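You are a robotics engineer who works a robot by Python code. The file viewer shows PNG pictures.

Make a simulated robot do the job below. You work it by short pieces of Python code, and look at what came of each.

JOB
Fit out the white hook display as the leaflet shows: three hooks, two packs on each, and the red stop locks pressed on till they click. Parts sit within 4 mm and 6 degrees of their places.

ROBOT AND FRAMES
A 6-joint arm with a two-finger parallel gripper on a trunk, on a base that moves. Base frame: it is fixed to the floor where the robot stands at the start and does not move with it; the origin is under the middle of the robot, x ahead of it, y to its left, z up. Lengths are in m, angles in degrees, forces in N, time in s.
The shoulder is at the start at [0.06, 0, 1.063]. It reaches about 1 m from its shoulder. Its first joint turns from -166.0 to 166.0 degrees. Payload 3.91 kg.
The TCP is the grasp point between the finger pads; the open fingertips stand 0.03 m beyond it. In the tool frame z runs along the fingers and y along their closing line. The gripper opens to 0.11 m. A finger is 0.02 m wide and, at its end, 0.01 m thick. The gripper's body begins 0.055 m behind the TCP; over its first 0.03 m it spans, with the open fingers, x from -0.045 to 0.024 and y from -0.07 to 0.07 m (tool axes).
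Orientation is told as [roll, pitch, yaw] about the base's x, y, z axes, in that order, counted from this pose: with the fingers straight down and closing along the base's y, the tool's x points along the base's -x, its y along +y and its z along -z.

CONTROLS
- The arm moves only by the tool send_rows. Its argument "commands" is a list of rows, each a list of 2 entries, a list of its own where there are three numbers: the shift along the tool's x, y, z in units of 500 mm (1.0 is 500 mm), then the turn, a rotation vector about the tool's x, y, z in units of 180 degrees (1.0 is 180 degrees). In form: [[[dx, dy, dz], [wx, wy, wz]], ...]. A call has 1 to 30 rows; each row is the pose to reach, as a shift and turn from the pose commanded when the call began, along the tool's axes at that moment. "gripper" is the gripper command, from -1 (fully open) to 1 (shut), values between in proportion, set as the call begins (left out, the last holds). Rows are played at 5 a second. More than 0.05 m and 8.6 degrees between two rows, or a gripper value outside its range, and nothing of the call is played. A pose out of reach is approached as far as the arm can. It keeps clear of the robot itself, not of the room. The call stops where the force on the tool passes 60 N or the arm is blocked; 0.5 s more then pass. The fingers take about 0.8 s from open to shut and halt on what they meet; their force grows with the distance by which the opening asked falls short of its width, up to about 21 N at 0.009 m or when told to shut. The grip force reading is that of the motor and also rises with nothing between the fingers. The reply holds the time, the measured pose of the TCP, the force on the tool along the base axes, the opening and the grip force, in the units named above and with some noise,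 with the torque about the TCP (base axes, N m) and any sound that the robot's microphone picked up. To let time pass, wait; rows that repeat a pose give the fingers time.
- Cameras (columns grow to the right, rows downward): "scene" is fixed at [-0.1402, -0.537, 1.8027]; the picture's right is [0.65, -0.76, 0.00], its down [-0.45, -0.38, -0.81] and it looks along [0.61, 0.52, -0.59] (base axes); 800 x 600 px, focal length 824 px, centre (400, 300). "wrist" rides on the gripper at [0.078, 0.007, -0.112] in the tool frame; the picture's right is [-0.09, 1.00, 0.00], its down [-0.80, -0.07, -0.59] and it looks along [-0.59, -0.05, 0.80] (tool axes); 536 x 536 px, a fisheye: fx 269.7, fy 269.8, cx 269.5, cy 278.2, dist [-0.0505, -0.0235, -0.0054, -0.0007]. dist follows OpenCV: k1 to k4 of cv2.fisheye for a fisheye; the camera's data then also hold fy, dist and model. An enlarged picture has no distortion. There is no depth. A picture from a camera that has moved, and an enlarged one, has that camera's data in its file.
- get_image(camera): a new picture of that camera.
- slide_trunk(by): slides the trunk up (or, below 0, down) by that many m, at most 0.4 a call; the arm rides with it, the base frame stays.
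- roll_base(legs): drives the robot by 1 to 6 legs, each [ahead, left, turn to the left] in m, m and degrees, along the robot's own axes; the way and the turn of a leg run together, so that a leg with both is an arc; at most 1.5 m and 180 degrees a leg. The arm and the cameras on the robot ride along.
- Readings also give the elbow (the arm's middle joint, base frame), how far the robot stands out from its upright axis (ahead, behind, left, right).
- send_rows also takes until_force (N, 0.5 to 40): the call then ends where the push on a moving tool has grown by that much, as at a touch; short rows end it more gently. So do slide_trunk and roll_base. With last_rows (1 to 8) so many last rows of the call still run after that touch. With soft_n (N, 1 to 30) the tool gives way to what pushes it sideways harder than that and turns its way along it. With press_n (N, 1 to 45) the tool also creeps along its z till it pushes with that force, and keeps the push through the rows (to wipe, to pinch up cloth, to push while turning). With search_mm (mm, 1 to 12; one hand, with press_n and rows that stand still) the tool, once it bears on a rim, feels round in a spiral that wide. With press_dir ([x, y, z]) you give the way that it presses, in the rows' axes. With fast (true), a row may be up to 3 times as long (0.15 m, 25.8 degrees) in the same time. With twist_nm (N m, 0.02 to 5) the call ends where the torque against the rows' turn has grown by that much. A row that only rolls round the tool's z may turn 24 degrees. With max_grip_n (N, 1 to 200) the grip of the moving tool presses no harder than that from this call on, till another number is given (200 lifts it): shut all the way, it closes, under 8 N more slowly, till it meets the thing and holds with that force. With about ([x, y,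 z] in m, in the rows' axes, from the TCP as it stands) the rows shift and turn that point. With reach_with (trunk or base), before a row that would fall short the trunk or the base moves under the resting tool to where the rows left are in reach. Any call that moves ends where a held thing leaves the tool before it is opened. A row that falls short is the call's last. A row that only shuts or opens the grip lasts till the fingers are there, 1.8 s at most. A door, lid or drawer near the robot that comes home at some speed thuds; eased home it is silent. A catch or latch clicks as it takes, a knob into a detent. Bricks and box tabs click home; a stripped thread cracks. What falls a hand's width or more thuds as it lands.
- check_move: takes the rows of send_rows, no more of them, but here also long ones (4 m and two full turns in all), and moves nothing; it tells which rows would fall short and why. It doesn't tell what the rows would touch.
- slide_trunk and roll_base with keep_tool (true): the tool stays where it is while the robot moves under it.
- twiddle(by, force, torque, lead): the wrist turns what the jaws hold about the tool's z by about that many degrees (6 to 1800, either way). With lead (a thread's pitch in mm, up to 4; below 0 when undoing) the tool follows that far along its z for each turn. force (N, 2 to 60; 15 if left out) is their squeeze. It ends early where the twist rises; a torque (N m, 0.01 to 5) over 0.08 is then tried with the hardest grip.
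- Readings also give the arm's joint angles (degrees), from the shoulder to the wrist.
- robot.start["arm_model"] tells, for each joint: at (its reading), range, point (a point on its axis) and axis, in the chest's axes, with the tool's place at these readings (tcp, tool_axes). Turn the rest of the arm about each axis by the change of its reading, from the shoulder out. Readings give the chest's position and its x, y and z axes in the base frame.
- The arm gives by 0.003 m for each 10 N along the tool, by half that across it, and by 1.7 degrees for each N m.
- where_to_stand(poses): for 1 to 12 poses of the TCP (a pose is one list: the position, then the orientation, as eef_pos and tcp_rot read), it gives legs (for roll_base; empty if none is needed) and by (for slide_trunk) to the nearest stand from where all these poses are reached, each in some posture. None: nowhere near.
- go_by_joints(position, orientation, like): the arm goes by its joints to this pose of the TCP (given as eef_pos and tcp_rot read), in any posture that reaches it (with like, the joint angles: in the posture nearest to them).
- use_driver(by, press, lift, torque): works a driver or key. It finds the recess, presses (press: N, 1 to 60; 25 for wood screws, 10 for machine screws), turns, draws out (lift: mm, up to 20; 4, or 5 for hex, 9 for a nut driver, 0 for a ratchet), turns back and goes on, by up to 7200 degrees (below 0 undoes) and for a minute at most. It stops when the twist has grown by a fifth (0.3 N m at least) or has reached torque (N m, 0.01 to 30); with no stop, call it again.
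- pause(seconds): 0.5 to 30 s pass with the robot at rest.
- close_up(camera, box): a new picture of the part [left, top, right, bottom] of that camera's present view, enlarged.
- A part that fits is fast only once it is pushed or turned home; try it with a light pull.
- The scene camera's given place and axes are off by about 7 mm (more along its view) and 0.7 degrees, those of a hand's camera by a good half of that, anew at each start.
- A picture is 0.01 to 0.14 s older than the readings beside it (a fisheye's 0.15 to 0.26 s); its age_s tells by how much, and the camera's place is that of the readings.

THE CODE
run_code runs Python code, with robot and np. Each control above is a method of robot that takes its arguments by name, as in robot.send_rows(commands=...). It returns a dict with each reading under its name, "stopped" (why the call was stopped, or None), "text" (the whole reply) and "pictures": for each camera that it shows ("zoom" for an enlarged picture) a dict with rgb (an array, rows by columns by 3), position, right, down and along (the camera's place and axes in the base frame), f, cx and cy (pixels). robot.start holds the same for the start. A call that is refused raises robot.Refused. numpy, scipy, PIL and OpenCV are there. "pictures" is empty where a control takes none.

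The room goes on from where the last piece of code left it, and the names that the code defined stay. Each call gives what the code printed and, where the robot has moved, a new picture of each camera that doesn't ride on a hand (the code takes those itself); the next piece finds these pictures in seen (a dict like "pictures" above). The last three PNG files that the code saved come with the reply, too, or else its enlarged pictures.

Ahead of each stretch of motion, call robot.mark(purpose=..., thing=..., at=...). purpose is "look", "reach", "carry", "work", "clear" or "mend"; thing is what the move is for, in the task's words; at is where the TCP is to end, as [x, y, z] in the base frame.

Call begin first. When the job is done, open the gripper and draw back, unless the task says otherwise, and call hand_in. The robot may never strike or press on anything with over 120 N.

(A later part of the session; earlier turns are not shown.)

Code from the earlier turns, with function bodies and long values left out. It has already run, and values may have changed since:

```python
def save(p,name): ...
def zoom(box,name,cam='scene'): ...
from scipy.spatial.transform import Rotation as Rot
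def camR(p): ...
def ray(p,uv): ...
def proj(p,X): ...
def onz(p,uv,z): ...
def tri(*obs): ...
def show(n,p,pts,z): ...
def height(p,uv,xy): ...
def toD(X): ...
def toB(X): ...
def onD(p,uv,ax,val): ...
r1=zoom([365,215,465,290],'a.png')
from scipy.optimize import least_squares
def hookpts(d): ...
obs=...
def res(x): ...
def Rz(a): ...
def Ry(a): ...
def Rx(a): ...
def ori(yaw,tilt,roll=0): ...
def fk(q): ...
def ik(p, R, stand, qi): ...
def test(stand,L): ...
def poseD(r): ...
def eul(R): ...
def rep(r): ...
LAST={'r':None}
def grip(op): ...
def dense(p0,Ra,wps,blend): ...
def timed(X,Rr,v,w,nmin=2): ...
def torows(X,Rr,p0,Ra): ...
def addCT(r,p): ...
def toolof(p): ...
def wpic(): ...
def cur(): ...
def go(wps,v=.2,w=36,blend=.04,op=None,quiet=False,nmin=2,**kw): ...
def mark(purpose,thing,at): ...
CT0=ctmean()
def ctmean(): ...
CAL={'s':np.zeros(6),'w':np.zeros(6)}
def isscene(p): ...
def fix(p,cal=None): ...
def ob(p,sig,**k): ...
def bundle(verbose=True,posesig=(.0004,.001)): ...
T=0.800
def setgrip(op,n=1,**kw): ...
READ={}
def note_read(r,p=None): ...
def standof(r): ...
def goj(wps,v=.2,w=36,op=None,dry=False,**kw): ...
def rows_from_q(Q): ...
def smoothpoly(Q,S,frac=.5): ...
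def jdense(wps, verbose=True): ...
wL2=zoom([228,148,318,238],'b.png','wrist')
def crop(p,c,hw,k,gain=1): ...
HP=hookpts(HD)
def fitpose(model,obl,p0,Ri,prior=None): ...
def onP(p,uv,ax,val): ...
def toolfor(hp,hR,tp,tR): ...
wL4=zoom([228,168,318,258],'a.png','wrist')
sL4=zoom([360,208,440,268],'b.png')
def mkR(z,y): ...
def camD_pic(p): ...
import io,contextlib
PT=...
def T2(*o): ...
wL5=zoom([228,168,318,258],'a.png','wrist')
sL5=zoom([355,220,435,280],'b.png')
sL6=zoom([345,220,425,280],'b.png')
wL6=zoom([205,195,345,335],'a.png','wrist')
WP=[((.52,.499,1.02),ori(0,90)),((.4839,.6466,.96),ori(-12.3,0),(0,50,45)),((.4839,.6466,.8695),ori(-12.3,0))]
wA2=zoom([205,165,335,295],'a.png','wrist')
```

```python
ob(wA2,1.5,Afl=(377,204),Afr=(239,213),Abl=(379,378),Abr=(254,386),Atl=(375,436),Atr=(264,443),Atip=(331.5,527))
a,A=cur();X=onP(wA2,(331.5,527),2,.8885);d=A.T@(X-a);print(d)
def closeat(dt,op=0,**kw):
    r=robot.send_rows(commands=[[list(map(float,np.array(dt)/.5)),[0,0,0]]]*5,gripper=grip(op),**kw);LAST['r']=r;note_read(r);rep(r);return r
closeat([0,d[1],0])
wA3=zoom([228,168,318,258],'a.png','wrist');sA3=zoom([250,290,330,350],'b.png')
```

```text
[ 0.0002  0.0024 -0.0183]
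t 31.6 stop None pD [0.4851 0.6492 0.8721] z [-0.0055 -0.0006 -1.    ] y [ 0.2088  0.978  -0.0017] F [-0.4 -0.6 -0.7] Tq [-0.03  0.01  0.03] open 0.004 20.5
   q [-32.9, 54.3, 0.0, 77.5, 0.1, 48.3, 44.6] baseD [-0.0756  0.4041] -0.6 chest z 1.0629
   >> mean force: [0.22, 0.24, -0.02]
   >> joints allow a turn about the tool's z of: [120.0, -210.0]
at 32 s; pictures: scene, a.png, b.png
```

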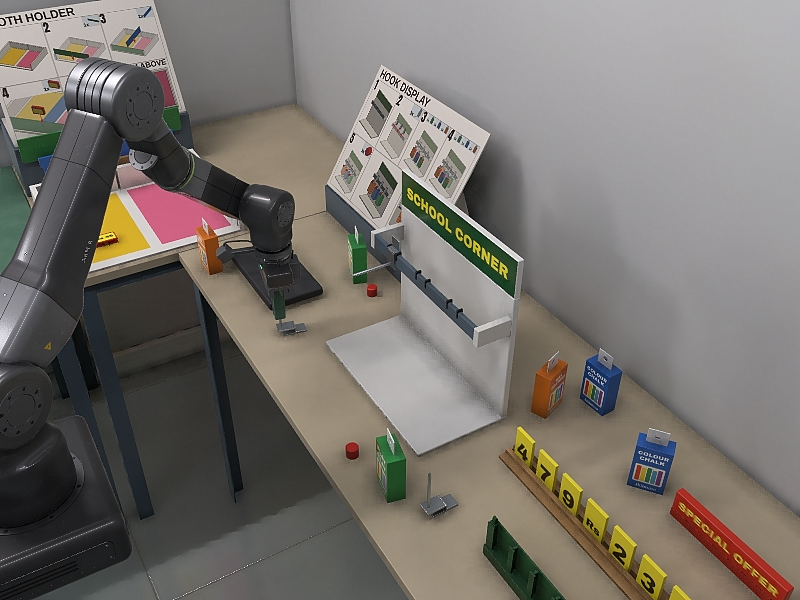

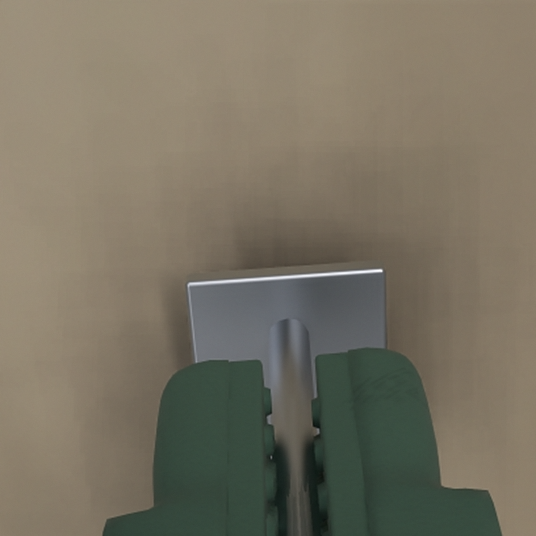

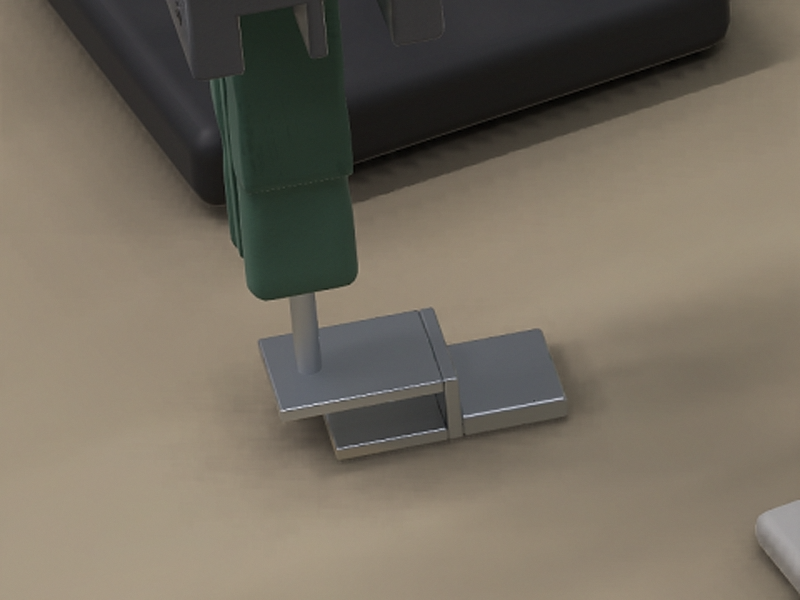

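```python
hp,hR=fitpose(HP,[(sA3,dict(fl=(257,340),fr=(281,412),bl=(433,307),br=(458,378),tl=(541,328),tr=(567,398),trb=(568,415),brb=(463,438),rrb=(338,461))),(wA3,dict(fl=(385,269),fr=(187,284)))],(.5,.64,.8),Rz(-12))
a,A=cur();HT=(A.T@(hp-a),A.T@hR);print(HT)
def boxpts(lo,hi,st=.008):
    g=np.meshgrid(*[np.linspace(l,h,max(2,int((h-l)/st)+2)) for l,h in zip(lo,hi)]);P=np.stack([x.ravel() for x in g],1)
    return P[((np.isclose(P,lo))|(np.isclose(P,hi))).any(1)]
def handpts(op):
    o=op/2;f=np.vstack([boxpts((-.01,o,.01),(.01,o+.01,.03),.004),boxpts((-.012,o,-.055),(.012,o+.017,.01),.005)])
    return {'fing':np.vstack([f,f*[1,-1,1]]),'body':np.vstack([boxpts((-.024,-.07,-.115),(.024,.07,-.055)),boxpts((-.047,-.03,-.115),(0,.03,-.06)),boxpts((-.045,-.045,-.25),(.045,.045,-.11),.012)]),'cam':boxpts((.058,-.015,-.15),(.108,.027,-.1))}
OB={'table':((.7,.4,.78),(.3,1.2,.02),0),'panel':((.716,.402,.965),(.007,.17,.165),0),'base':((.63,.402,.803),(.088,.17,.004),0),'rail':((.652,.402,1.004),(.006,.17,.018),0),
 'brL':((.68,.567,1.004),(.033,.006,.017),0),'brR':((.68,.239,1.004),(.033,.006,.017),0),'wall':((1.03,.4,1.2),(.05,1.2,1),0),
 'prongL':((.607,.498,.993),(.038,.003,.003),0),'hookL':((.652,.498,1.013),(.008,.012,.028),0),
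 'g2':((.473,.204,.858),(.015,.028,.058),-12),'g1':((.704,.747,.858),(.015,.028,.058),-18),'o1':((.448,.938,.858),(.015,.028,.058),-1),
 'o2':((.80,.223,.858),(.015,.028,.058),109),'b1':((.881,.184,.858),(.015,.028,.058),3),'b2':((.825,.006,.858),(.015,.028,.058),37),
 'hookC':((.497,.131,.845),(.004,.004,.045),0)}
def clearance(X,Rr,op,held=None,skip=(),lim=.03):
    parts=handpts(op)
    if held is not None: parts['held']=held
    Ms=Rr.as_matrix();out={}
    for pn,P in parts.items():
        W=np.einsum('nij,pj->npi',Ms,P)+X[:,None]
        for on,(c,h,y) in OB.items():
            if on in skip: continue
            d=np.linalg.norm(np.maximum(np.abs((W-c)@Rz(y))-h,0),axis=2).min(1)
            if d.min()<lim: out[pn+'-'+on]=(round(float(d.min())*1000),round(float(d.argmin()/len(d)),2))
    print('clearances mm',out)
def hookheld(): return np.vstack([boxpts((-.032,-.012,0),(.024,.012,.0145),.004)])@HT[1].T+HT[0]
def toolat(H,tp,tR): A=tR@H[1].T;return np.array(tp)-A@H[0],A
VS=[.4975,.4028,.3083];UR=.6516;ZR=1.017
tg=toolat(HT,(UR+.00725,VS[1],ZR+.0318+.009),Ry(-90));print(tg)
WP=[(a+[0,0,.07],A),((.46,.45,1.035),ori(0,78),(10,-60,-5)),(tg[0]+[-.03,0,.008],tg[1]),tg]
clearance(*jdense(WP),.004,hookheld());goj(WP,dry=True,w=34)
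```

```text
fit rms 3.23 max 7.6 pos [0.5075 0.6425 0.7981] rot [1.2  2.16 0.25]
(array([-0.023 ,  0.0004,  0.0724]), array([[-0.9993,  0.0083, -0.0361],
       [ 0.0089,  0.9998, -0.0166],
       [ 0.0359, -0.0169, -0.9992]]))
(array([0.5874, 0.4038, 1.0322]), array([[ 0.0361,  0.0166,  0.9992],
       [ 0.0083,  0.9998, -0.0169],
       [-0.9993,  0.0089,  0.0359]]))
[[-33.  54.   0.  78.   0.  48.  45.]
 [-33.  51.   0.  77.   0.  52.  45.]
 [-32.  47.   0.  78.   0.  56.  45.]
 [-24.  32.   0. 108.  12.  -1.  18.]
 [-23.  39.   0. 120.  25. -58.  -9.]
 [-16.  42.   0. 117.  18. -64.  -6.]
 [-11.  47.   0. 110.  12. -70.  -4.]
 [-10.  49.   0. 107.  12. -69.  -4.]
 [-10.  50.   0. 105.  11. -67.  -4.]]
clearances mm {'fing-rail': (28, 0.99), 'held-table': (0, 0.0), 'held-rail': (4, 0.99), 'held-prongL': (13, 0.42)}
[[-33.  54.   0.  78.   0.  48.  45.]
 [-33.  51.   0.  77.   0.  52.  45.]
 [-32.  47.   0.  78.   0.  56.  45.]
 [-24.  32.   0. 108.  12.  -1.  18.]
 [-23.  39.   0. 120.  25. -58.  -9.]
 [-16.  42.   0. 117.  18. -64.  -6.]
 [-11.  47.   0. 110.  12. -70.  -4.]
 [-10.  49.   0. 107.  12. -69.  -4.]
 [-10.  50.   0. 105.  11. -67.  -4.]]
[0.485 0.647 0.882] [-0.01 -0.   -1.  ] cam [0.41  0.67  0.993]
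[0.485 0.646 0.914] [-0.01 -0.   -1.  ] cam [0.41  0.669 1.026]
[0.483 0.63  0.941] [ 0.    0.01 -1.  ] cam [0.407 0.652 1.052]
[0.482 0.622 0.948] [ 0.09  0.08 -0.99] cam [0.396 0.634 1.054]
[0.481 0.612 0.955] [ 0.18  0.15 -0.97] cam [0.385 0.616 1.053]
[0.479 0.6   0.963] [ 0.28  0.2  -0.94] cam [0.374 0.598 1.049]
[0.477 0.586 0.97 ] [ 0.38  0.24 -0.89] cam [0.363 0.58  1.044]
[0.475 0.57  0.977] [ 0.48  0.26 -0.84] cam [0.353 0.563 1.038]
[0.473 0.555 0.985] [ 0.57  0.26 -0.78] cam [0.345 0.547 1.031]
[0.472 0.54  0.992] [ 0.66  0.25 -0.71] cam [0.339 0.533 1.023]
[0.47  0.525 0.999] [ 0.74  0.23 -0.63] cam [0.335 0.52  1.014]
[0.47  0.512 1.005] [ 0.81  0.2  -0.55] cam [0.333 0.509 1.006]
[0.47  0.5   1.011] [ 0.87  0.16 -0.47] cam [0.334 0.499 0.997]
[0.471 0.489 1.016] [ 0.91  0.12 -0.39] cam [0.337 0.489 0.988]
[0.473 0.479 1.02 ] [ 0.95  0.08 -0.31] cam [0.342 0.481 0.98 ]
[0.475 0.47  1.024] [ 0.97  0.03 -0.22] cam [0.349 0.472 0.972]
[0.49  0.441 1.034] [ 0.99 -0.01 -0.15] cam [0.368 0.447 0.973]
[0.523 0.42  1.038] [ 1.   -0.02 -0.06] cam [0.407 0.428 0.966]
[0.558 0.406 1.039] [ 1.   -0.01  0.03] cam [0.449 0.414 0.956]
[0.58  0.404 1.034] [ 1.   -0.02  0.04] cam [0.472 0.412 0.951]
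[0.587 0.404 1.032] [ 1.   -0.02  0.04] cam [0.479 0.412 0.95 ]
every row is in reach
at 32 s; pictures: scene
```

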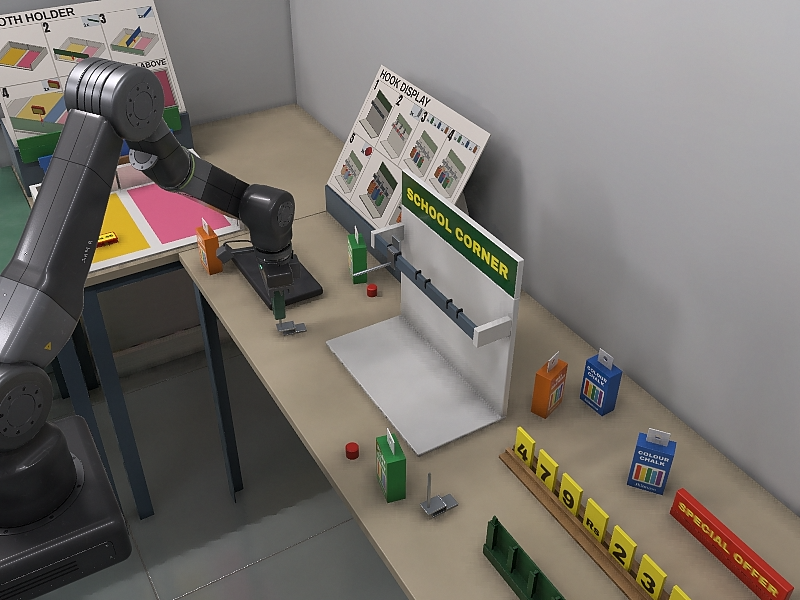

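```python
def camD_read(p):
    if isscene(p): return camD_pic(p)
    k=tuple(p['position'])
    if k not in READ:
        ks=list(READ);d=np.linalg.norm(np.array(ks)-np.array(k),axis=1)
        assert d.min()<.0008,('no reading',d.min())
        k=ks[int(d.argmin())]
    a,A=READ[k];return a+A@CT0[0],A@CT0[1]
for nm,fn in (('pic',camD_pic),('read',camD_read)):
    camD=fn;print(nm);PT=bundle(False,posesig=(.0003,.001))
    for k in ['r1t','r2t','r6t','Atip','Btip','tipL']: print(k,PT[k])
    fitpose(HP,[(sA3,dict(fl=(257,340),fr=(281,412),bl=(433,307),br=(458,378),tl=(541,328),tr=(567,398),trb=(568,415),brb=(463,438),rrb=(338,461))),(wA3,dict(fl=(385,269),fr=(187,284)))],(.5,.64,.8),Rz(-12))
camD=camD_pic
```

```text
pic
cost 44.161654971953425 n 273 174
s [-0.0009 -0.0069  0.0021 -0.0049  0.0009 -0.0038] 
w [-0.0047  0.0004  0.0047 -0.0055  0.001  -0.0008] sd [0.0004 0.0005 0.0006 0.0026 0.0021 0.0017] fing [0.0098 0.001  0.0296]
[[ 0.0002  0.0001  0.     -0.0006  0.0011 -0.0002]
 [ 0.0004  0.0001 -0.0001 -0.0003  0.0008  0.0001]
 [-0.0005 -0.0001  0.      0.0005 -0.0009 -0.0002]
 [ 0.      0.0001 -0.     -0.0004  0.0001  0.0001]
 [ 0.0004 -0.0005 -0.0005  0.0015  0.0003  0.0002]
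 [-0.0002 -0.0001  0.0001  0.     -0.0004 -0.0002]
 [-0.      0.0009  0.0003 -0.0012 -0.0001  0.0002]
 [-0.0003 -0.0001  0.0001 -0.     -0.0005 -0.    ]]
[('Afr', 'w', [3.7, 1.7]), ('H1fr', 's', [1.7, 3.3]), ('H2fr', 's', [-1.7, -3.4])]
r1t [0.647  0.5124 1.0215]
r2t [0.647  0.4827 1.0214]
r6t [0.6472 0.2939 1.0217]
Atip [0.4844 0.647  0.8879]
Btip [0.4473 0.5401 0.8889]
tipL [0.5706 0.4976 0.9938]
fit rms 2.8 max 6.5 pos [0.508  0.6422 0.798 ] rot [ 0.79  1.78 -0.  ]
read
cost 45.707868704970714 n 273 174
s [-0.0035 -0.0089 -0.008  -0.005   0.0036 -0.0063] 
w [-0.0044  0.      0.0036 -0.0102 -0.0007 -0.0006] sd [0.0004 0.0006 0.0006 0.0029 0.0021 0.0017] fing [0.0098 0.0011 0.0291]
[[ 0.0002  0.0002  0.     -0.0008  0.001  -0.0002]
 [ 0.0002  0.0002 -0.     -0.0004  0.0005  0.0001]
 [-0.0002  0.0002 -0.0001  0.0001 -0.0002  0.    ]
 [ 0.      0.0002 -0.     -0.0005  0.0001  0.0001]
 [-0.0002 -0.0003 -0.0005  0.0012 -0.0012 -0.0001]
 [-0.0004 -0.0005  0.0001  0.0006 -0.0007 -0.0002]
 [ 0.0002  0.0003  0.0001 -0.0006  0.0003  0.0003]
 [ 0.      0.      0.0001 -0.0002  0.0002  0.    ]]
[('Afr', 'w', [3.1, 2.3]), ('baseL', 'w', [0.6, 2.8]), ('H1fr', 's', [1.8, 3.5]), ('H2fr', 's', [-1.7, -3.3]), ('fing', 'w', [-1.7, -2.6])]
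r1t [0.6486 0.5131 1.0234]
r2t [0.6486 0.4832 1.0234]
r6t [0.6488 0.2933 1.024 ]
Atip [0.4852 0.6479 0.8887]
Btip [0.4477 0.5406 0.8896]
tipL [0.5718 0.4982 0.9954]
fit rms 1.88 max 3.7 pos [0.5095 0.6435 0.7976] rot [ 0.07  0.73 -0.58]
at 32 s; pictures: none, as the robot has not moved
```

```python
camD=camD_pic
with contextlib.redirect_stdout(io.StringIO()): PT=bundle(False,posesig=(.0008,.002))
print(CAL,{k:PT[k] for k in ['r1t','r2t','r3t','r4t','r5t','r6t','tipL']})
def hookinhand(p,fl,fr,tilt=None):
    a,A=toolof(p);F=fix(p)
    up=A.T@[0,0,1.] if tilt is None else np.array([0,0,-1.])
    def RR(y): return mkR([up[0],0,up[2]],[np.sin(y),np.cos(y),0])
    def res(x):
        R=RR(x[3]);return np.r_[proj(F,a+A@(x[:3]+R@HP['fl']))[0]-fl,proj(F,a+A@(x[:3]+R@HP['fr']))[0]-fr]
    s=least_squares(res,[-.024,0,.07,0],x_scale=.001);print('in hand',s.x[:3],np.degrees(s.x[3]).round(2),'root',s.x[:3]+RR(s.x[3])@HP['p0']);return s.x[:3],RR(s.x[3])
hookinhand(wL4,(384,277),(184,299),0)
HT=hookinhand(wA3,(385,269),(187,284))
tg=toolat(HT,(UR+.00725,VS[1],ZR+.0318+.009),Ry(-90));print(tg)
a,A=cur()
WP=[(a+[0,0,.07],A),((.45,.45,1.035),ori(0,78),(10,-60,-5)),(tg[0]+[-.03,0,.008],tg[1]),tg]
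clearance(*jdense(WP,False),.004,hookheld())
mark('carry','hook',(.588,VS[1],.992))
r=goj(WP,v=.17,w=34);print(cur())
wM4=zoom([228,168,318,258],'a.png','wrist');sM4=zoom([387,233,467,293],'b.png')
```

```text
{'s': array([-0.0004, -0.0046,  0.0043, -0.0036,  0.0003, -0.0034]), 'w': array([-0.0046,  0.0003,  0.0049, -0.005 ,  0.0004, -0.0006])} {'r1t': array([0.6465, 0.5124, 1.0211]), 'r2t': array([0.6465, 0.4828, 1.021 ]), 'r3t': array([0.6466, 0.4178, 1.021 ]), 'r4t': array([0.6466, 0.3883, 1.0211]), 'r5t': array([0.6466, 0.3233, 1.0209]), 'r6t': array([0.6466, 0.2939, 1.0212]), 'tipL': array([0.5703, 0.4976, 0.9934])}
in hand [-0.0254  0.0006  0.0702] 1.6 root [-0.0014 -0.0001  0.0557]
in hand [-0.0253 -0.0002  0.073 ] -0.47 root [-0.0013 -0.      0.0586]
(array([0.5857, 0.4028, 1.0328]), array([[-0.0052, -0.    ,  1.    ],
       [-0.0083,  1.    , -0.    ],
       [-1.    , -0.0083, -0.0052]]))
clearances mm {'held-table': (0, 0.0), 'held-rail': (4, 0.99), 'held-prongL': (18, 0.42)}
[[-33.  54.   0.  78.   0.  48.  45.]
 [-33.  51.   0.  77.   0.  52.  45.]
 [-32.  47.   0.  78.   0.  56.  45.]
 [-24.  31.   0. 108.  13.  -2.  18.]
 [-24.  39.   0. 121.  25. -59.  -9.]
 [-16.  41.   0. 118.  18. -63.  -7.]
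 [-11.  46.   0. 111.  11. -67.  -4.]
 [-10.  47.   0. 108.  10. -66.  -5.]
 [ -9.  49.   0. 105.  10. -64.  -5.]]
22 rows
t 36.4 stop None pD [0.5847 0.4013 1.0333] z [ 1.      0.0044 -0.001 ] y [-0.0044  1.     -0.0069] F [-0.2 -0.5  0.3] Tq [-0.02  0.03 -0.02] open 0.004 20.9
   q [-9.3, 48.7, 0.0, 105.5, 9.6, -64.5, -4.5] baseD [-0.0756  0.4041] -0.6 chest z 1.0634
   >> joints allow a turn about the tool's z of: [170.0, -160.0]
(array([0.5858, 0.4012, 1.0311]), array([[-0.0024, -0.0037,  1.    ],
       [-0.0053,  1.    ,  0.0037],
       [-1.    , -0.0053, -0.0024]]))
at 36 s; pictures: scene, a.png, b.png
```

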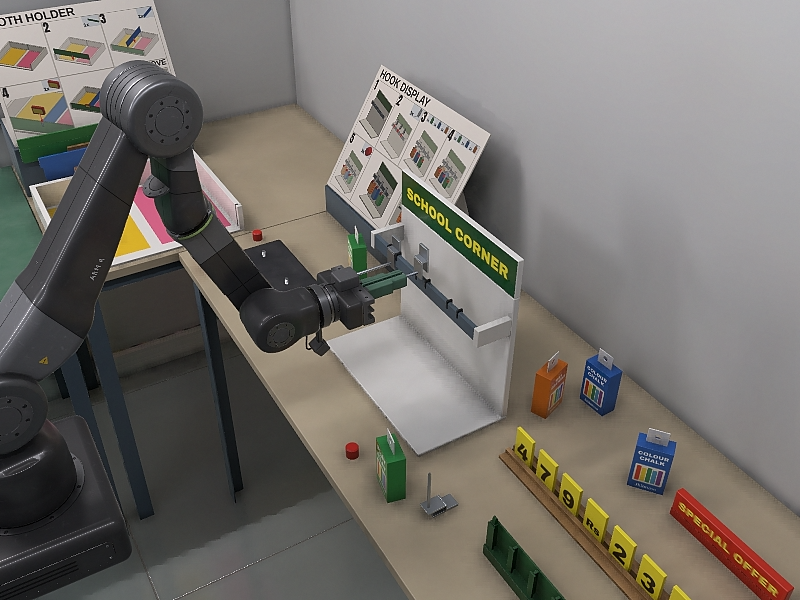

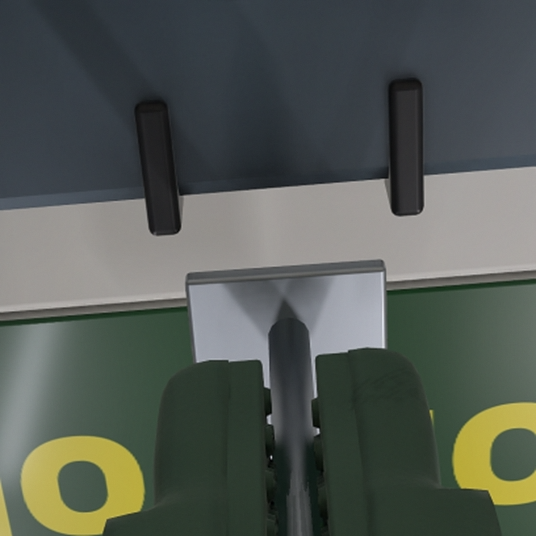

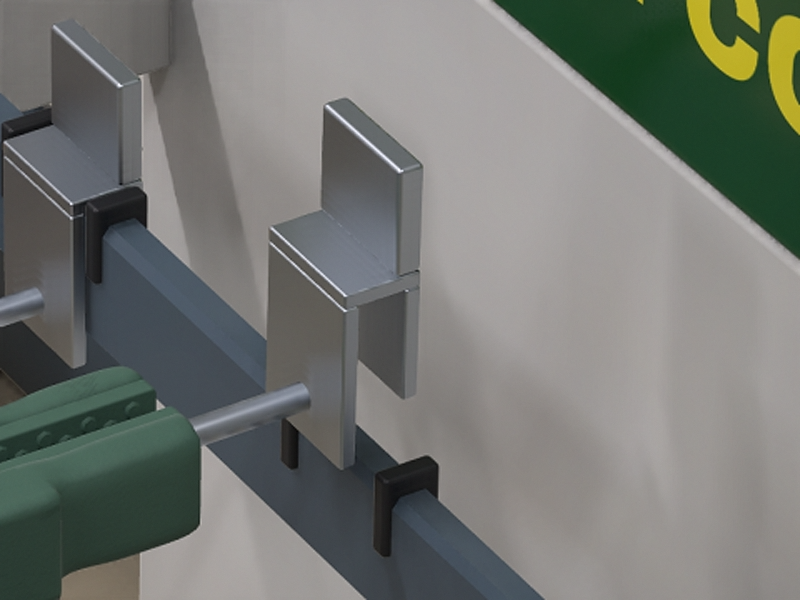

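```python
ra=T2((wM4,(408,215.5)),(r1,(406,456.8)));rb=T2((wM4,(166,235.5)),(r1,(480.5,526.8)));h=T2((wM4,(187,284)),(sM4,(341,471)))
print(ra,rb,h,onP(wM4,(386,270),0,h[0][0]))
m=(ra[0]+rb[0])/2;off=np.array([m[0]-.0021,m[1]-.0119,m[2]-.0038-.0318])-h[0];print(off)
ob(wM4,1.5,r3t=(408,215.5),r3b=(405,83),r4t=(166,235.5),r4b=(150,105))
```

```text
(array([0.6471, 0.4173, 1.0201]), [1.21, 1.21]) (array([0.6471, 0.3881, 1.0199]), [1.02, 1.02]) (array([0.6403, 0.3902, 1.0231]), [0.57, 0.57]) [0.6403 0.4131 1.0229]
[ 0.0047  0.0006 -0.0387]
at 36 s; pictures: none, as the robot has not moved
```

```python
def resect(p,pts,sig=1.,ps=(.002,.003),show=True):
    # pts: list of (X,uv) or (pic,X,uv); returns correction to apply on pictures of this pose
    pts=[(p,)+tuple(t) if len(t)==2 else t for t in pts];Fs=[fix(t[0]) for t in pts];a,A=toolof(p)
    def app(F,x):
        R=Rot.from_rotvec(x[3:]).as_matrix();q=dict(F);q.update(position=a+x[:3]+R@(F['position']-a),right=R@F['right'],down=R@F['down'],along=R@F['along']);return q
    def res(x): return np.r_[np.ravel([(proj(app(F,x),t[1])[0]-t[2])/sig for F,t in zip(Fs,pts)]),x[:3]/ps[0],x[3:]/ps[1]]
    s=least_squares(res,np.zeros(6),x_scale=.001)
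    if show:
        k=min(READ,key=lambda k:np.linalg.norm(np.array(k)-p['position']))
        print('resect d',(s.x[:3]*1000).round(1),np.degrees(s.x[3:]).round(2),'reading-pic',((READ[k][0]-a)*1000).round(1),Rot.from_matrix(READ[k][1]@A.T).as_rotvec(degrees=True).round(2),'res',np.abs(s.fun[:-6]).max().round(1))
    return lambda pp: app(fix(pp),s.x)
fL=resect(wL4,[(PT['r1t'],(408,222)),(PT['r1b'],(399.5,84)),(PT['r2t'],(158,252.5)),(PT['r2b'],(137,120))])
h=tri((fL(wL4),(184,299)),(fix(sL4),(346,434)));print(h)
resect(wL2,[(PT['r1t'],(362,227)),(PT['r1b'],(357,106)),(PT['r2t'],(150,247)),(PT['r2b'],(136,129))])
resect(wL6,[(PT['r1t'],(359.5,236)),(PT['r1b'],(355,170)),(PT['r2t'],(212,251)),(PT['r2b'],(202,186))])
fM=resect(wM4,[(PT['r3t'],(408,215.5)),(PT['r3b'],(405,83)),(PT['r4t'],(166,235.5)),(PT['r4b'],(150,105))])
h=tri((fM(wM4),(187,284)),(fix(sM4),(341,471)));print(h);o,d=ray(fM(wM4),(386,270));print(o+d*(h[0][0]-o[0])/d[0])
print(wL4['f'],wM4['f'],wA3['f'],wL4['cx'],wM4['cx'],wL4['cy'],wM4['cy'],wM4['age_s'])
wM5=zoom([228,168,318,258],'a.png','wrist');sM5=zoom([387,233,467,293],'b.png');print(cur())
```

```text
resect d [ 0.1 -0.1  1.2] [0.05 0.02 0.01] reading-pic [1.1 0.3 2.3] [-0.06 -0.05  0.03] res 1.0
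(array([0.6443, 0.4849, 1.0259]), [0.49, 0.49])
resect d [-0.6  0.5 -1.3] [-0.01  0.02  0.01] reading-pic [1.3 1.4 1.4] [-0.2  -0.02  0.21] res 0.4
resect d [ 0.2 -0.4 -0. ] [-0.02 -0.04 -0.02] reading-pic [0.8 0.2 0.7] [ 0.05 -0.02  0.09] res 1.4
resect d [-2.4  1.2  1.2] [0.24 0.01 0.02] reading-pic [-1.1  0.2  2.2] [-0.09 -0.08  0.04] res 2.1
(array([0.6398, 0.3906, 1.0242]), [0.55, 0.55])
[0.6398 0.4145 1.025 ]
1455.5 1455.5 1455.5 246.9 246.9 645.4 645.4 0.181
(array([0.5858, 0.4012, 1.0311]), array([[-0.0024, -0.0037,  1.    ],
       [-0.0053,  1.    ,  0.0037],
       [-1.    , -0.0053, -0.0024]]))
at 36 s; pictures: a.png, b.png
```

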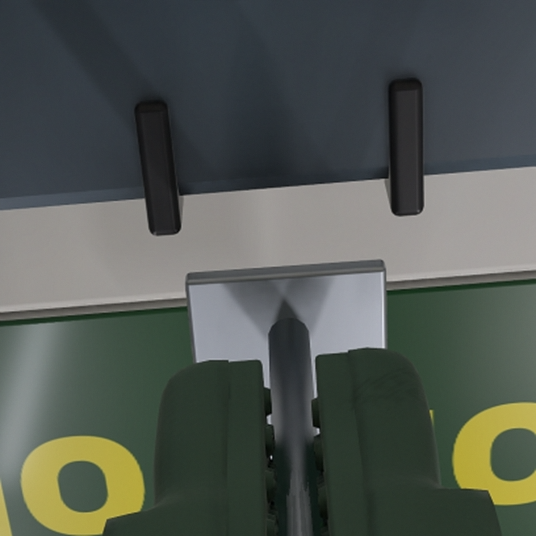

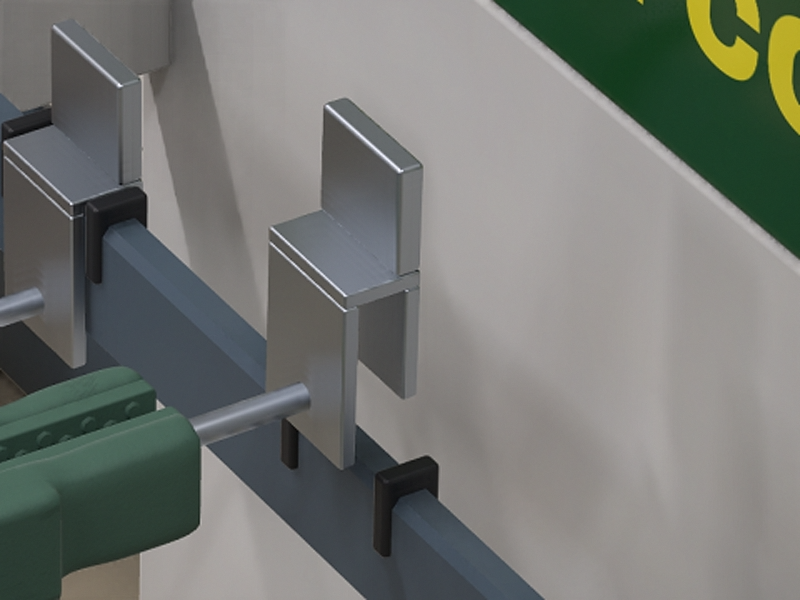

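```python
a,A=cur();R1=Rx(-0.4)@A
r=go([(a+[.0044,.0004,-.002],R1),(a+[.0044,.0004,-.042],R1)],v=.025,blend=.002,until_force=3);note_read(r);print(cur())
sM5=zoom([380,245,460,305],'b.png')
```

```text
12 rows
t 38.7 stop stopped in row 9: the force on the tool changed by as much as was asked; the commanded pose now lies on the row's line, as far along as the tool got pD [0.5891 0.4039 1.0084] z [ 1.      0.0043 -0.0043] y [-0.0044  0.9999 -0.0133] F [-0.4 -1.  -0.2] Tq [-0.    0.01 -0.04] open 0.004 21.0
   q [-9.5, 52.6, 0.0, 104.3, 9.7, -67.0, -4.6] baseD [-0.0756  0.4041] -0.6 chest z 1.0634
   >> joints allow a turn about the tool's z of: [170.0, -160.0]
   >> stopped in row 9: the force on the tool changed by as much as was asked; the commanded pose now lies on the row's line, as far along as the tool got
(array([0.5884, 0.4037, 1.0075]), array([[-0.0056, -0.0025,  1.    ],
       [-0.0126,  0.9999,  0.0024],
       [-0.9999, -0.0126, -0.0056]]))
at 39 s; pictures: scene, b.png
```

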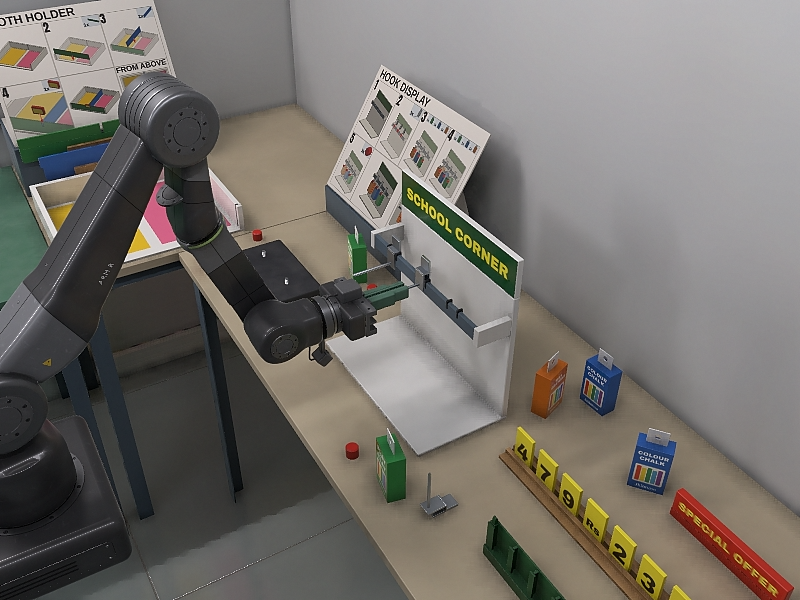

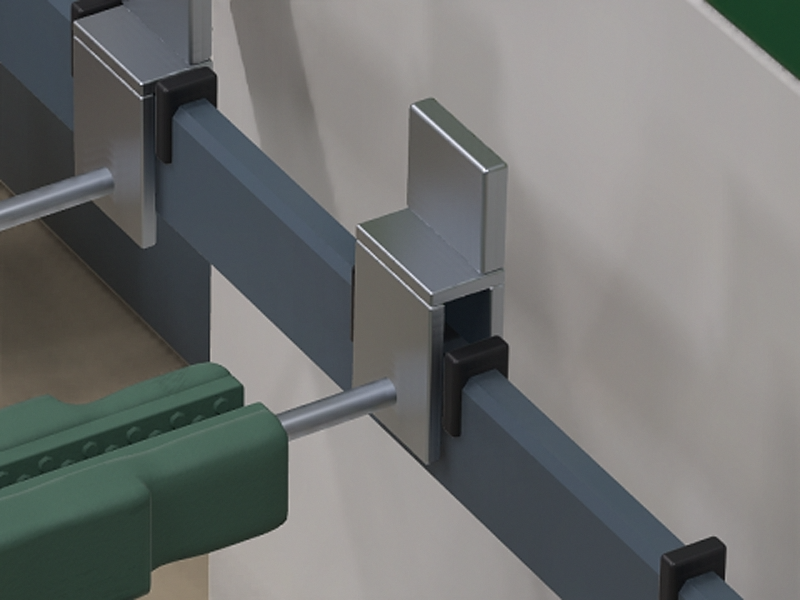

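```python
print(onP(sM5,(428,466),0,.6443),onP(sM5,(431,294),0,.6443))
a,A=cur()
r=go([(a+[.0003,-.0004,-.0175],A)],v=.025,until_force=3.5);note_read(r);print(cur())
sM5=zoom([380,245,460,305],'b.png')
```

```text
[0.6443 0.3909 0.9984] [0.6443 0.3913 1.0331]
6 rows
t 40.4 stop stopped in row 6: the force on the tool changed by as much as was asked; the commanded pose now lies on the row's line, as far along as the tool got pD [0.5885 0.4041 0.9954] z [ 1.      0.0061 -0.0061] y [-0.0062  0.9998 -0.0163] F [0.3 0.5 1.2] Tq [-0.    0.03 -0.02] open 0.004 21.1
   q [-9.4, 54.4, 0.0, 104.0, 9.4, -68.5, -4.2] baseD [-0.0755  0.4042] -0.6 chest z 1.0634
   >> joints allow a turn about the tool's z of: [170.0, -160.0]
   >> stopped in row 6: the force on the tool changed by as much as was asked; the commanded pose now lies on the row's line, as far along as the tool got
(array([0.5886, 0.4022, 0.9932]), array([[-0.0085, -0.0046,  1.    ],
       [-0.0125,  0.9999,  0.0045],
       [-0.9999, -0.0125, -0.0086]]))
at 40 s; pictures: scene, b.png
```

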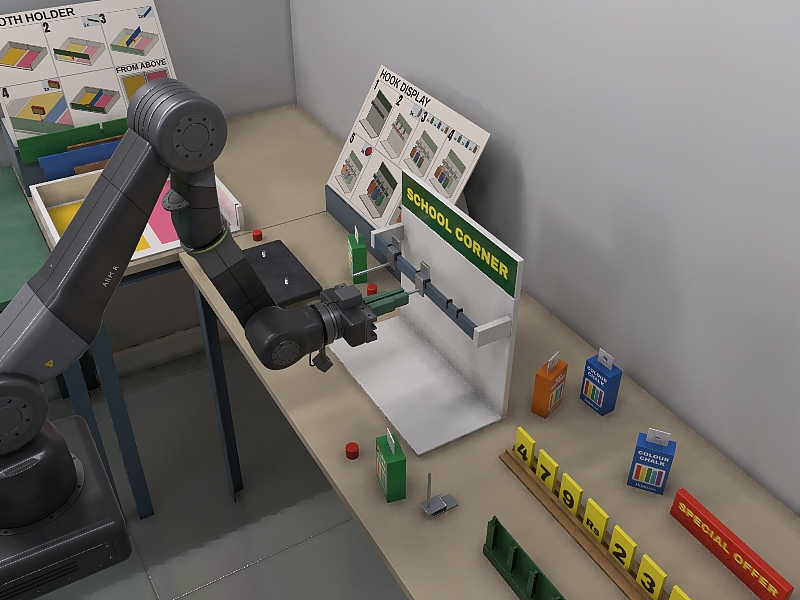

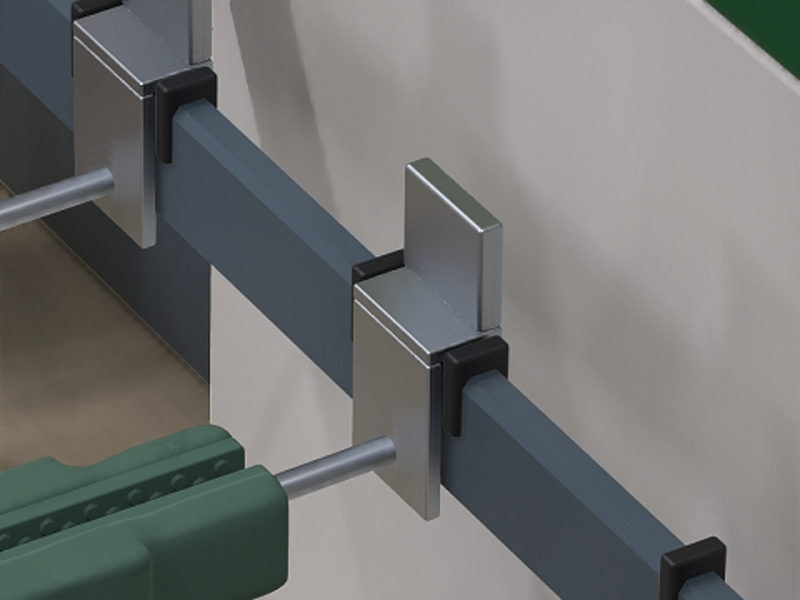

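```python
mark('clear','hook',cur()[0])
r=setgrip(.04);note_read(r)
sM6=zoom([370,250,450,310],'b.png');wM6=zoom([205,195,345,335],'a.png','wrist')
def flat(p,R): return [(p[2]-T)*3000,R[2,0]*1e4,R[2,1]*1e4]
for k in 'ABC':
    hp,hR=fitpose(HP,[obs[k]],(.5,.4,.8),np.eye(3),flat);print(k,hp+hR@HP['tip'])
g2z=zoom([335,422,445,505],'c.png')
```

```text
t 41.1 stop None pD [0.5896 0.4025 0.9951] z [ 1.      0.0061 -0.0056] y [-0.0061  0.9999 -0.0128] F [-0.3 -0.  -0.5] Tq [ 0.01  0.   -0.01] open 0.0399 0.0
   q [-9.3, 54.4, 0.0, 104.0, 9.3, -68.3, -4.2] baseD [-0.0755  0.4042] -0.6 chest z 1.0634
   >> mean force: [-0.22, 0.11, -0.08]
   >> joints allow a turn about the tool's z of: [170.0, -160.0]
fit rms 1.03 max 2.5 pos [0.5065 0.64   0.7998] rot [  0.     0.   -12.49]
A [0.4831 0.6452 0.8893]
fit rms 1.0 max 2.7 pos [0.4705 0.5397 0.7999] rot [0.   0.   0.37]
B [0.4465 0.5396 0.8894]
fit rms 1.04 max 2.6 pos [0.5205 0.1305 0.7998] rot [0.   0.   0.99]
C [0.4965 0.1301 0.8893]
at 41 s; pictures: scene, b.png, a.png, c.png
```

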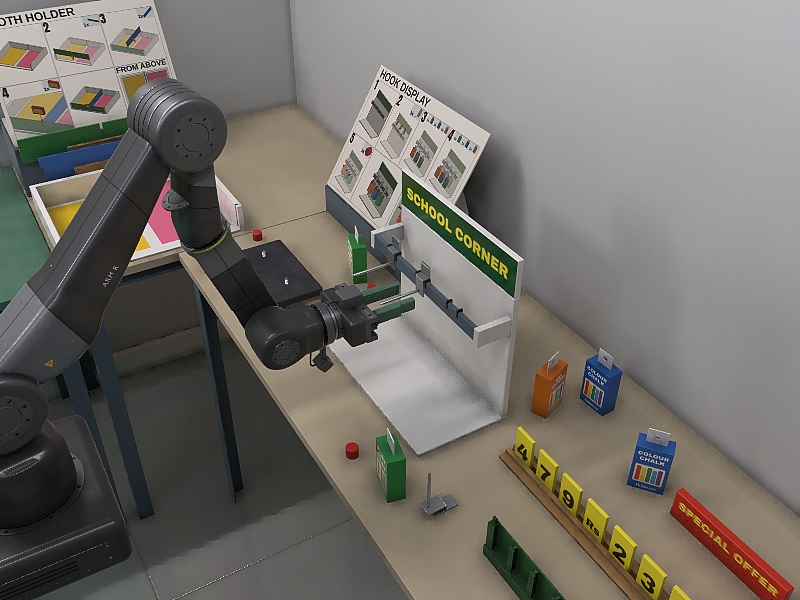

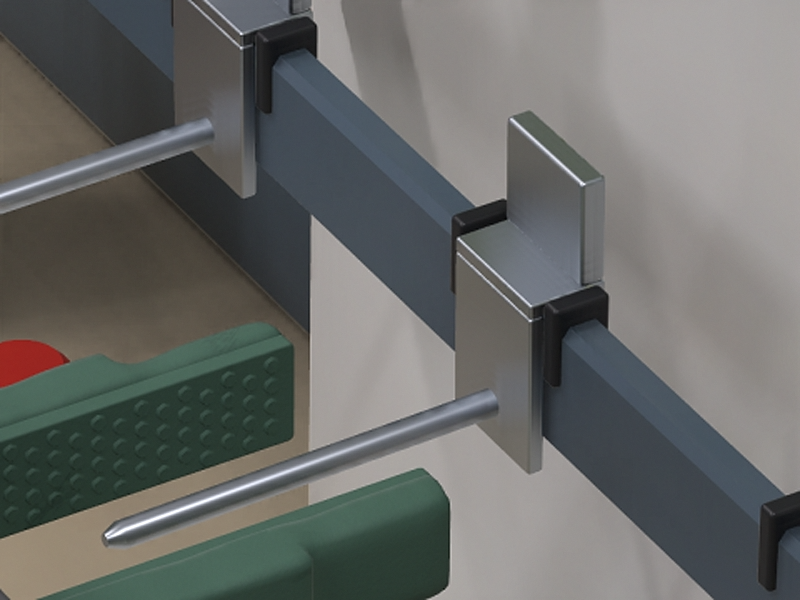

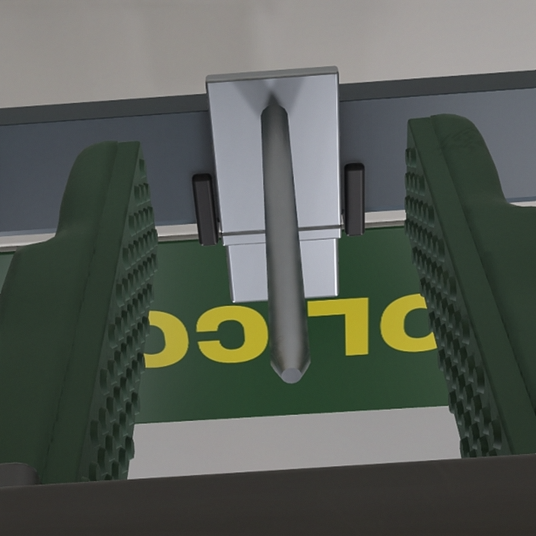

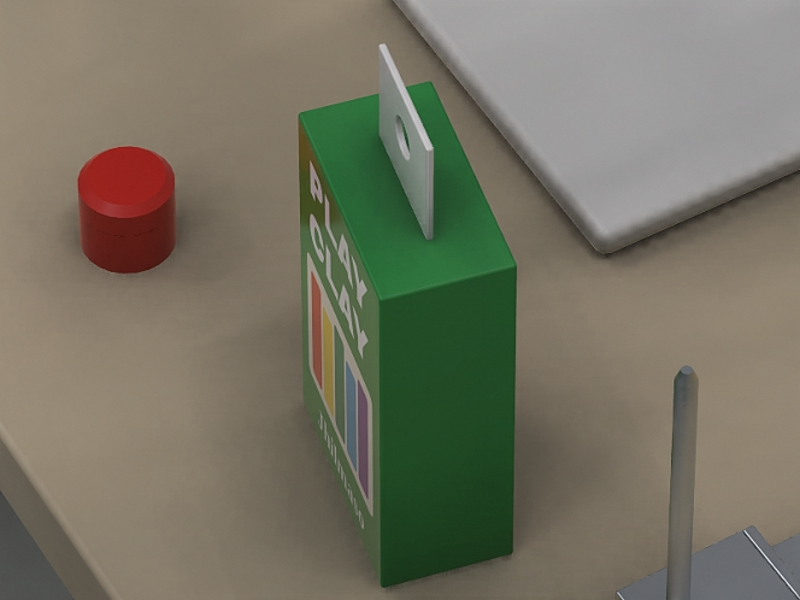

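```python
ob(sM6,1.5,tipM=(105,540),Mfr=(529,474));ob(wM6,1.2,tipM=(291.5,375.5),Mfr=(205,83),r3b=(354,170),r3t=(355,235),r4b=(201,179),r4t=(208,245))
b2z=zoom([600,422,705,501],'a.png');b1z=zoom([520,340,630,422],'b.png');g1z=zoom([315,218,415,300],'c.png');o1z=zoom([180,208,275,280],None)
```

```text
at 41 s; pictures: a.png, b.png, c.png
```

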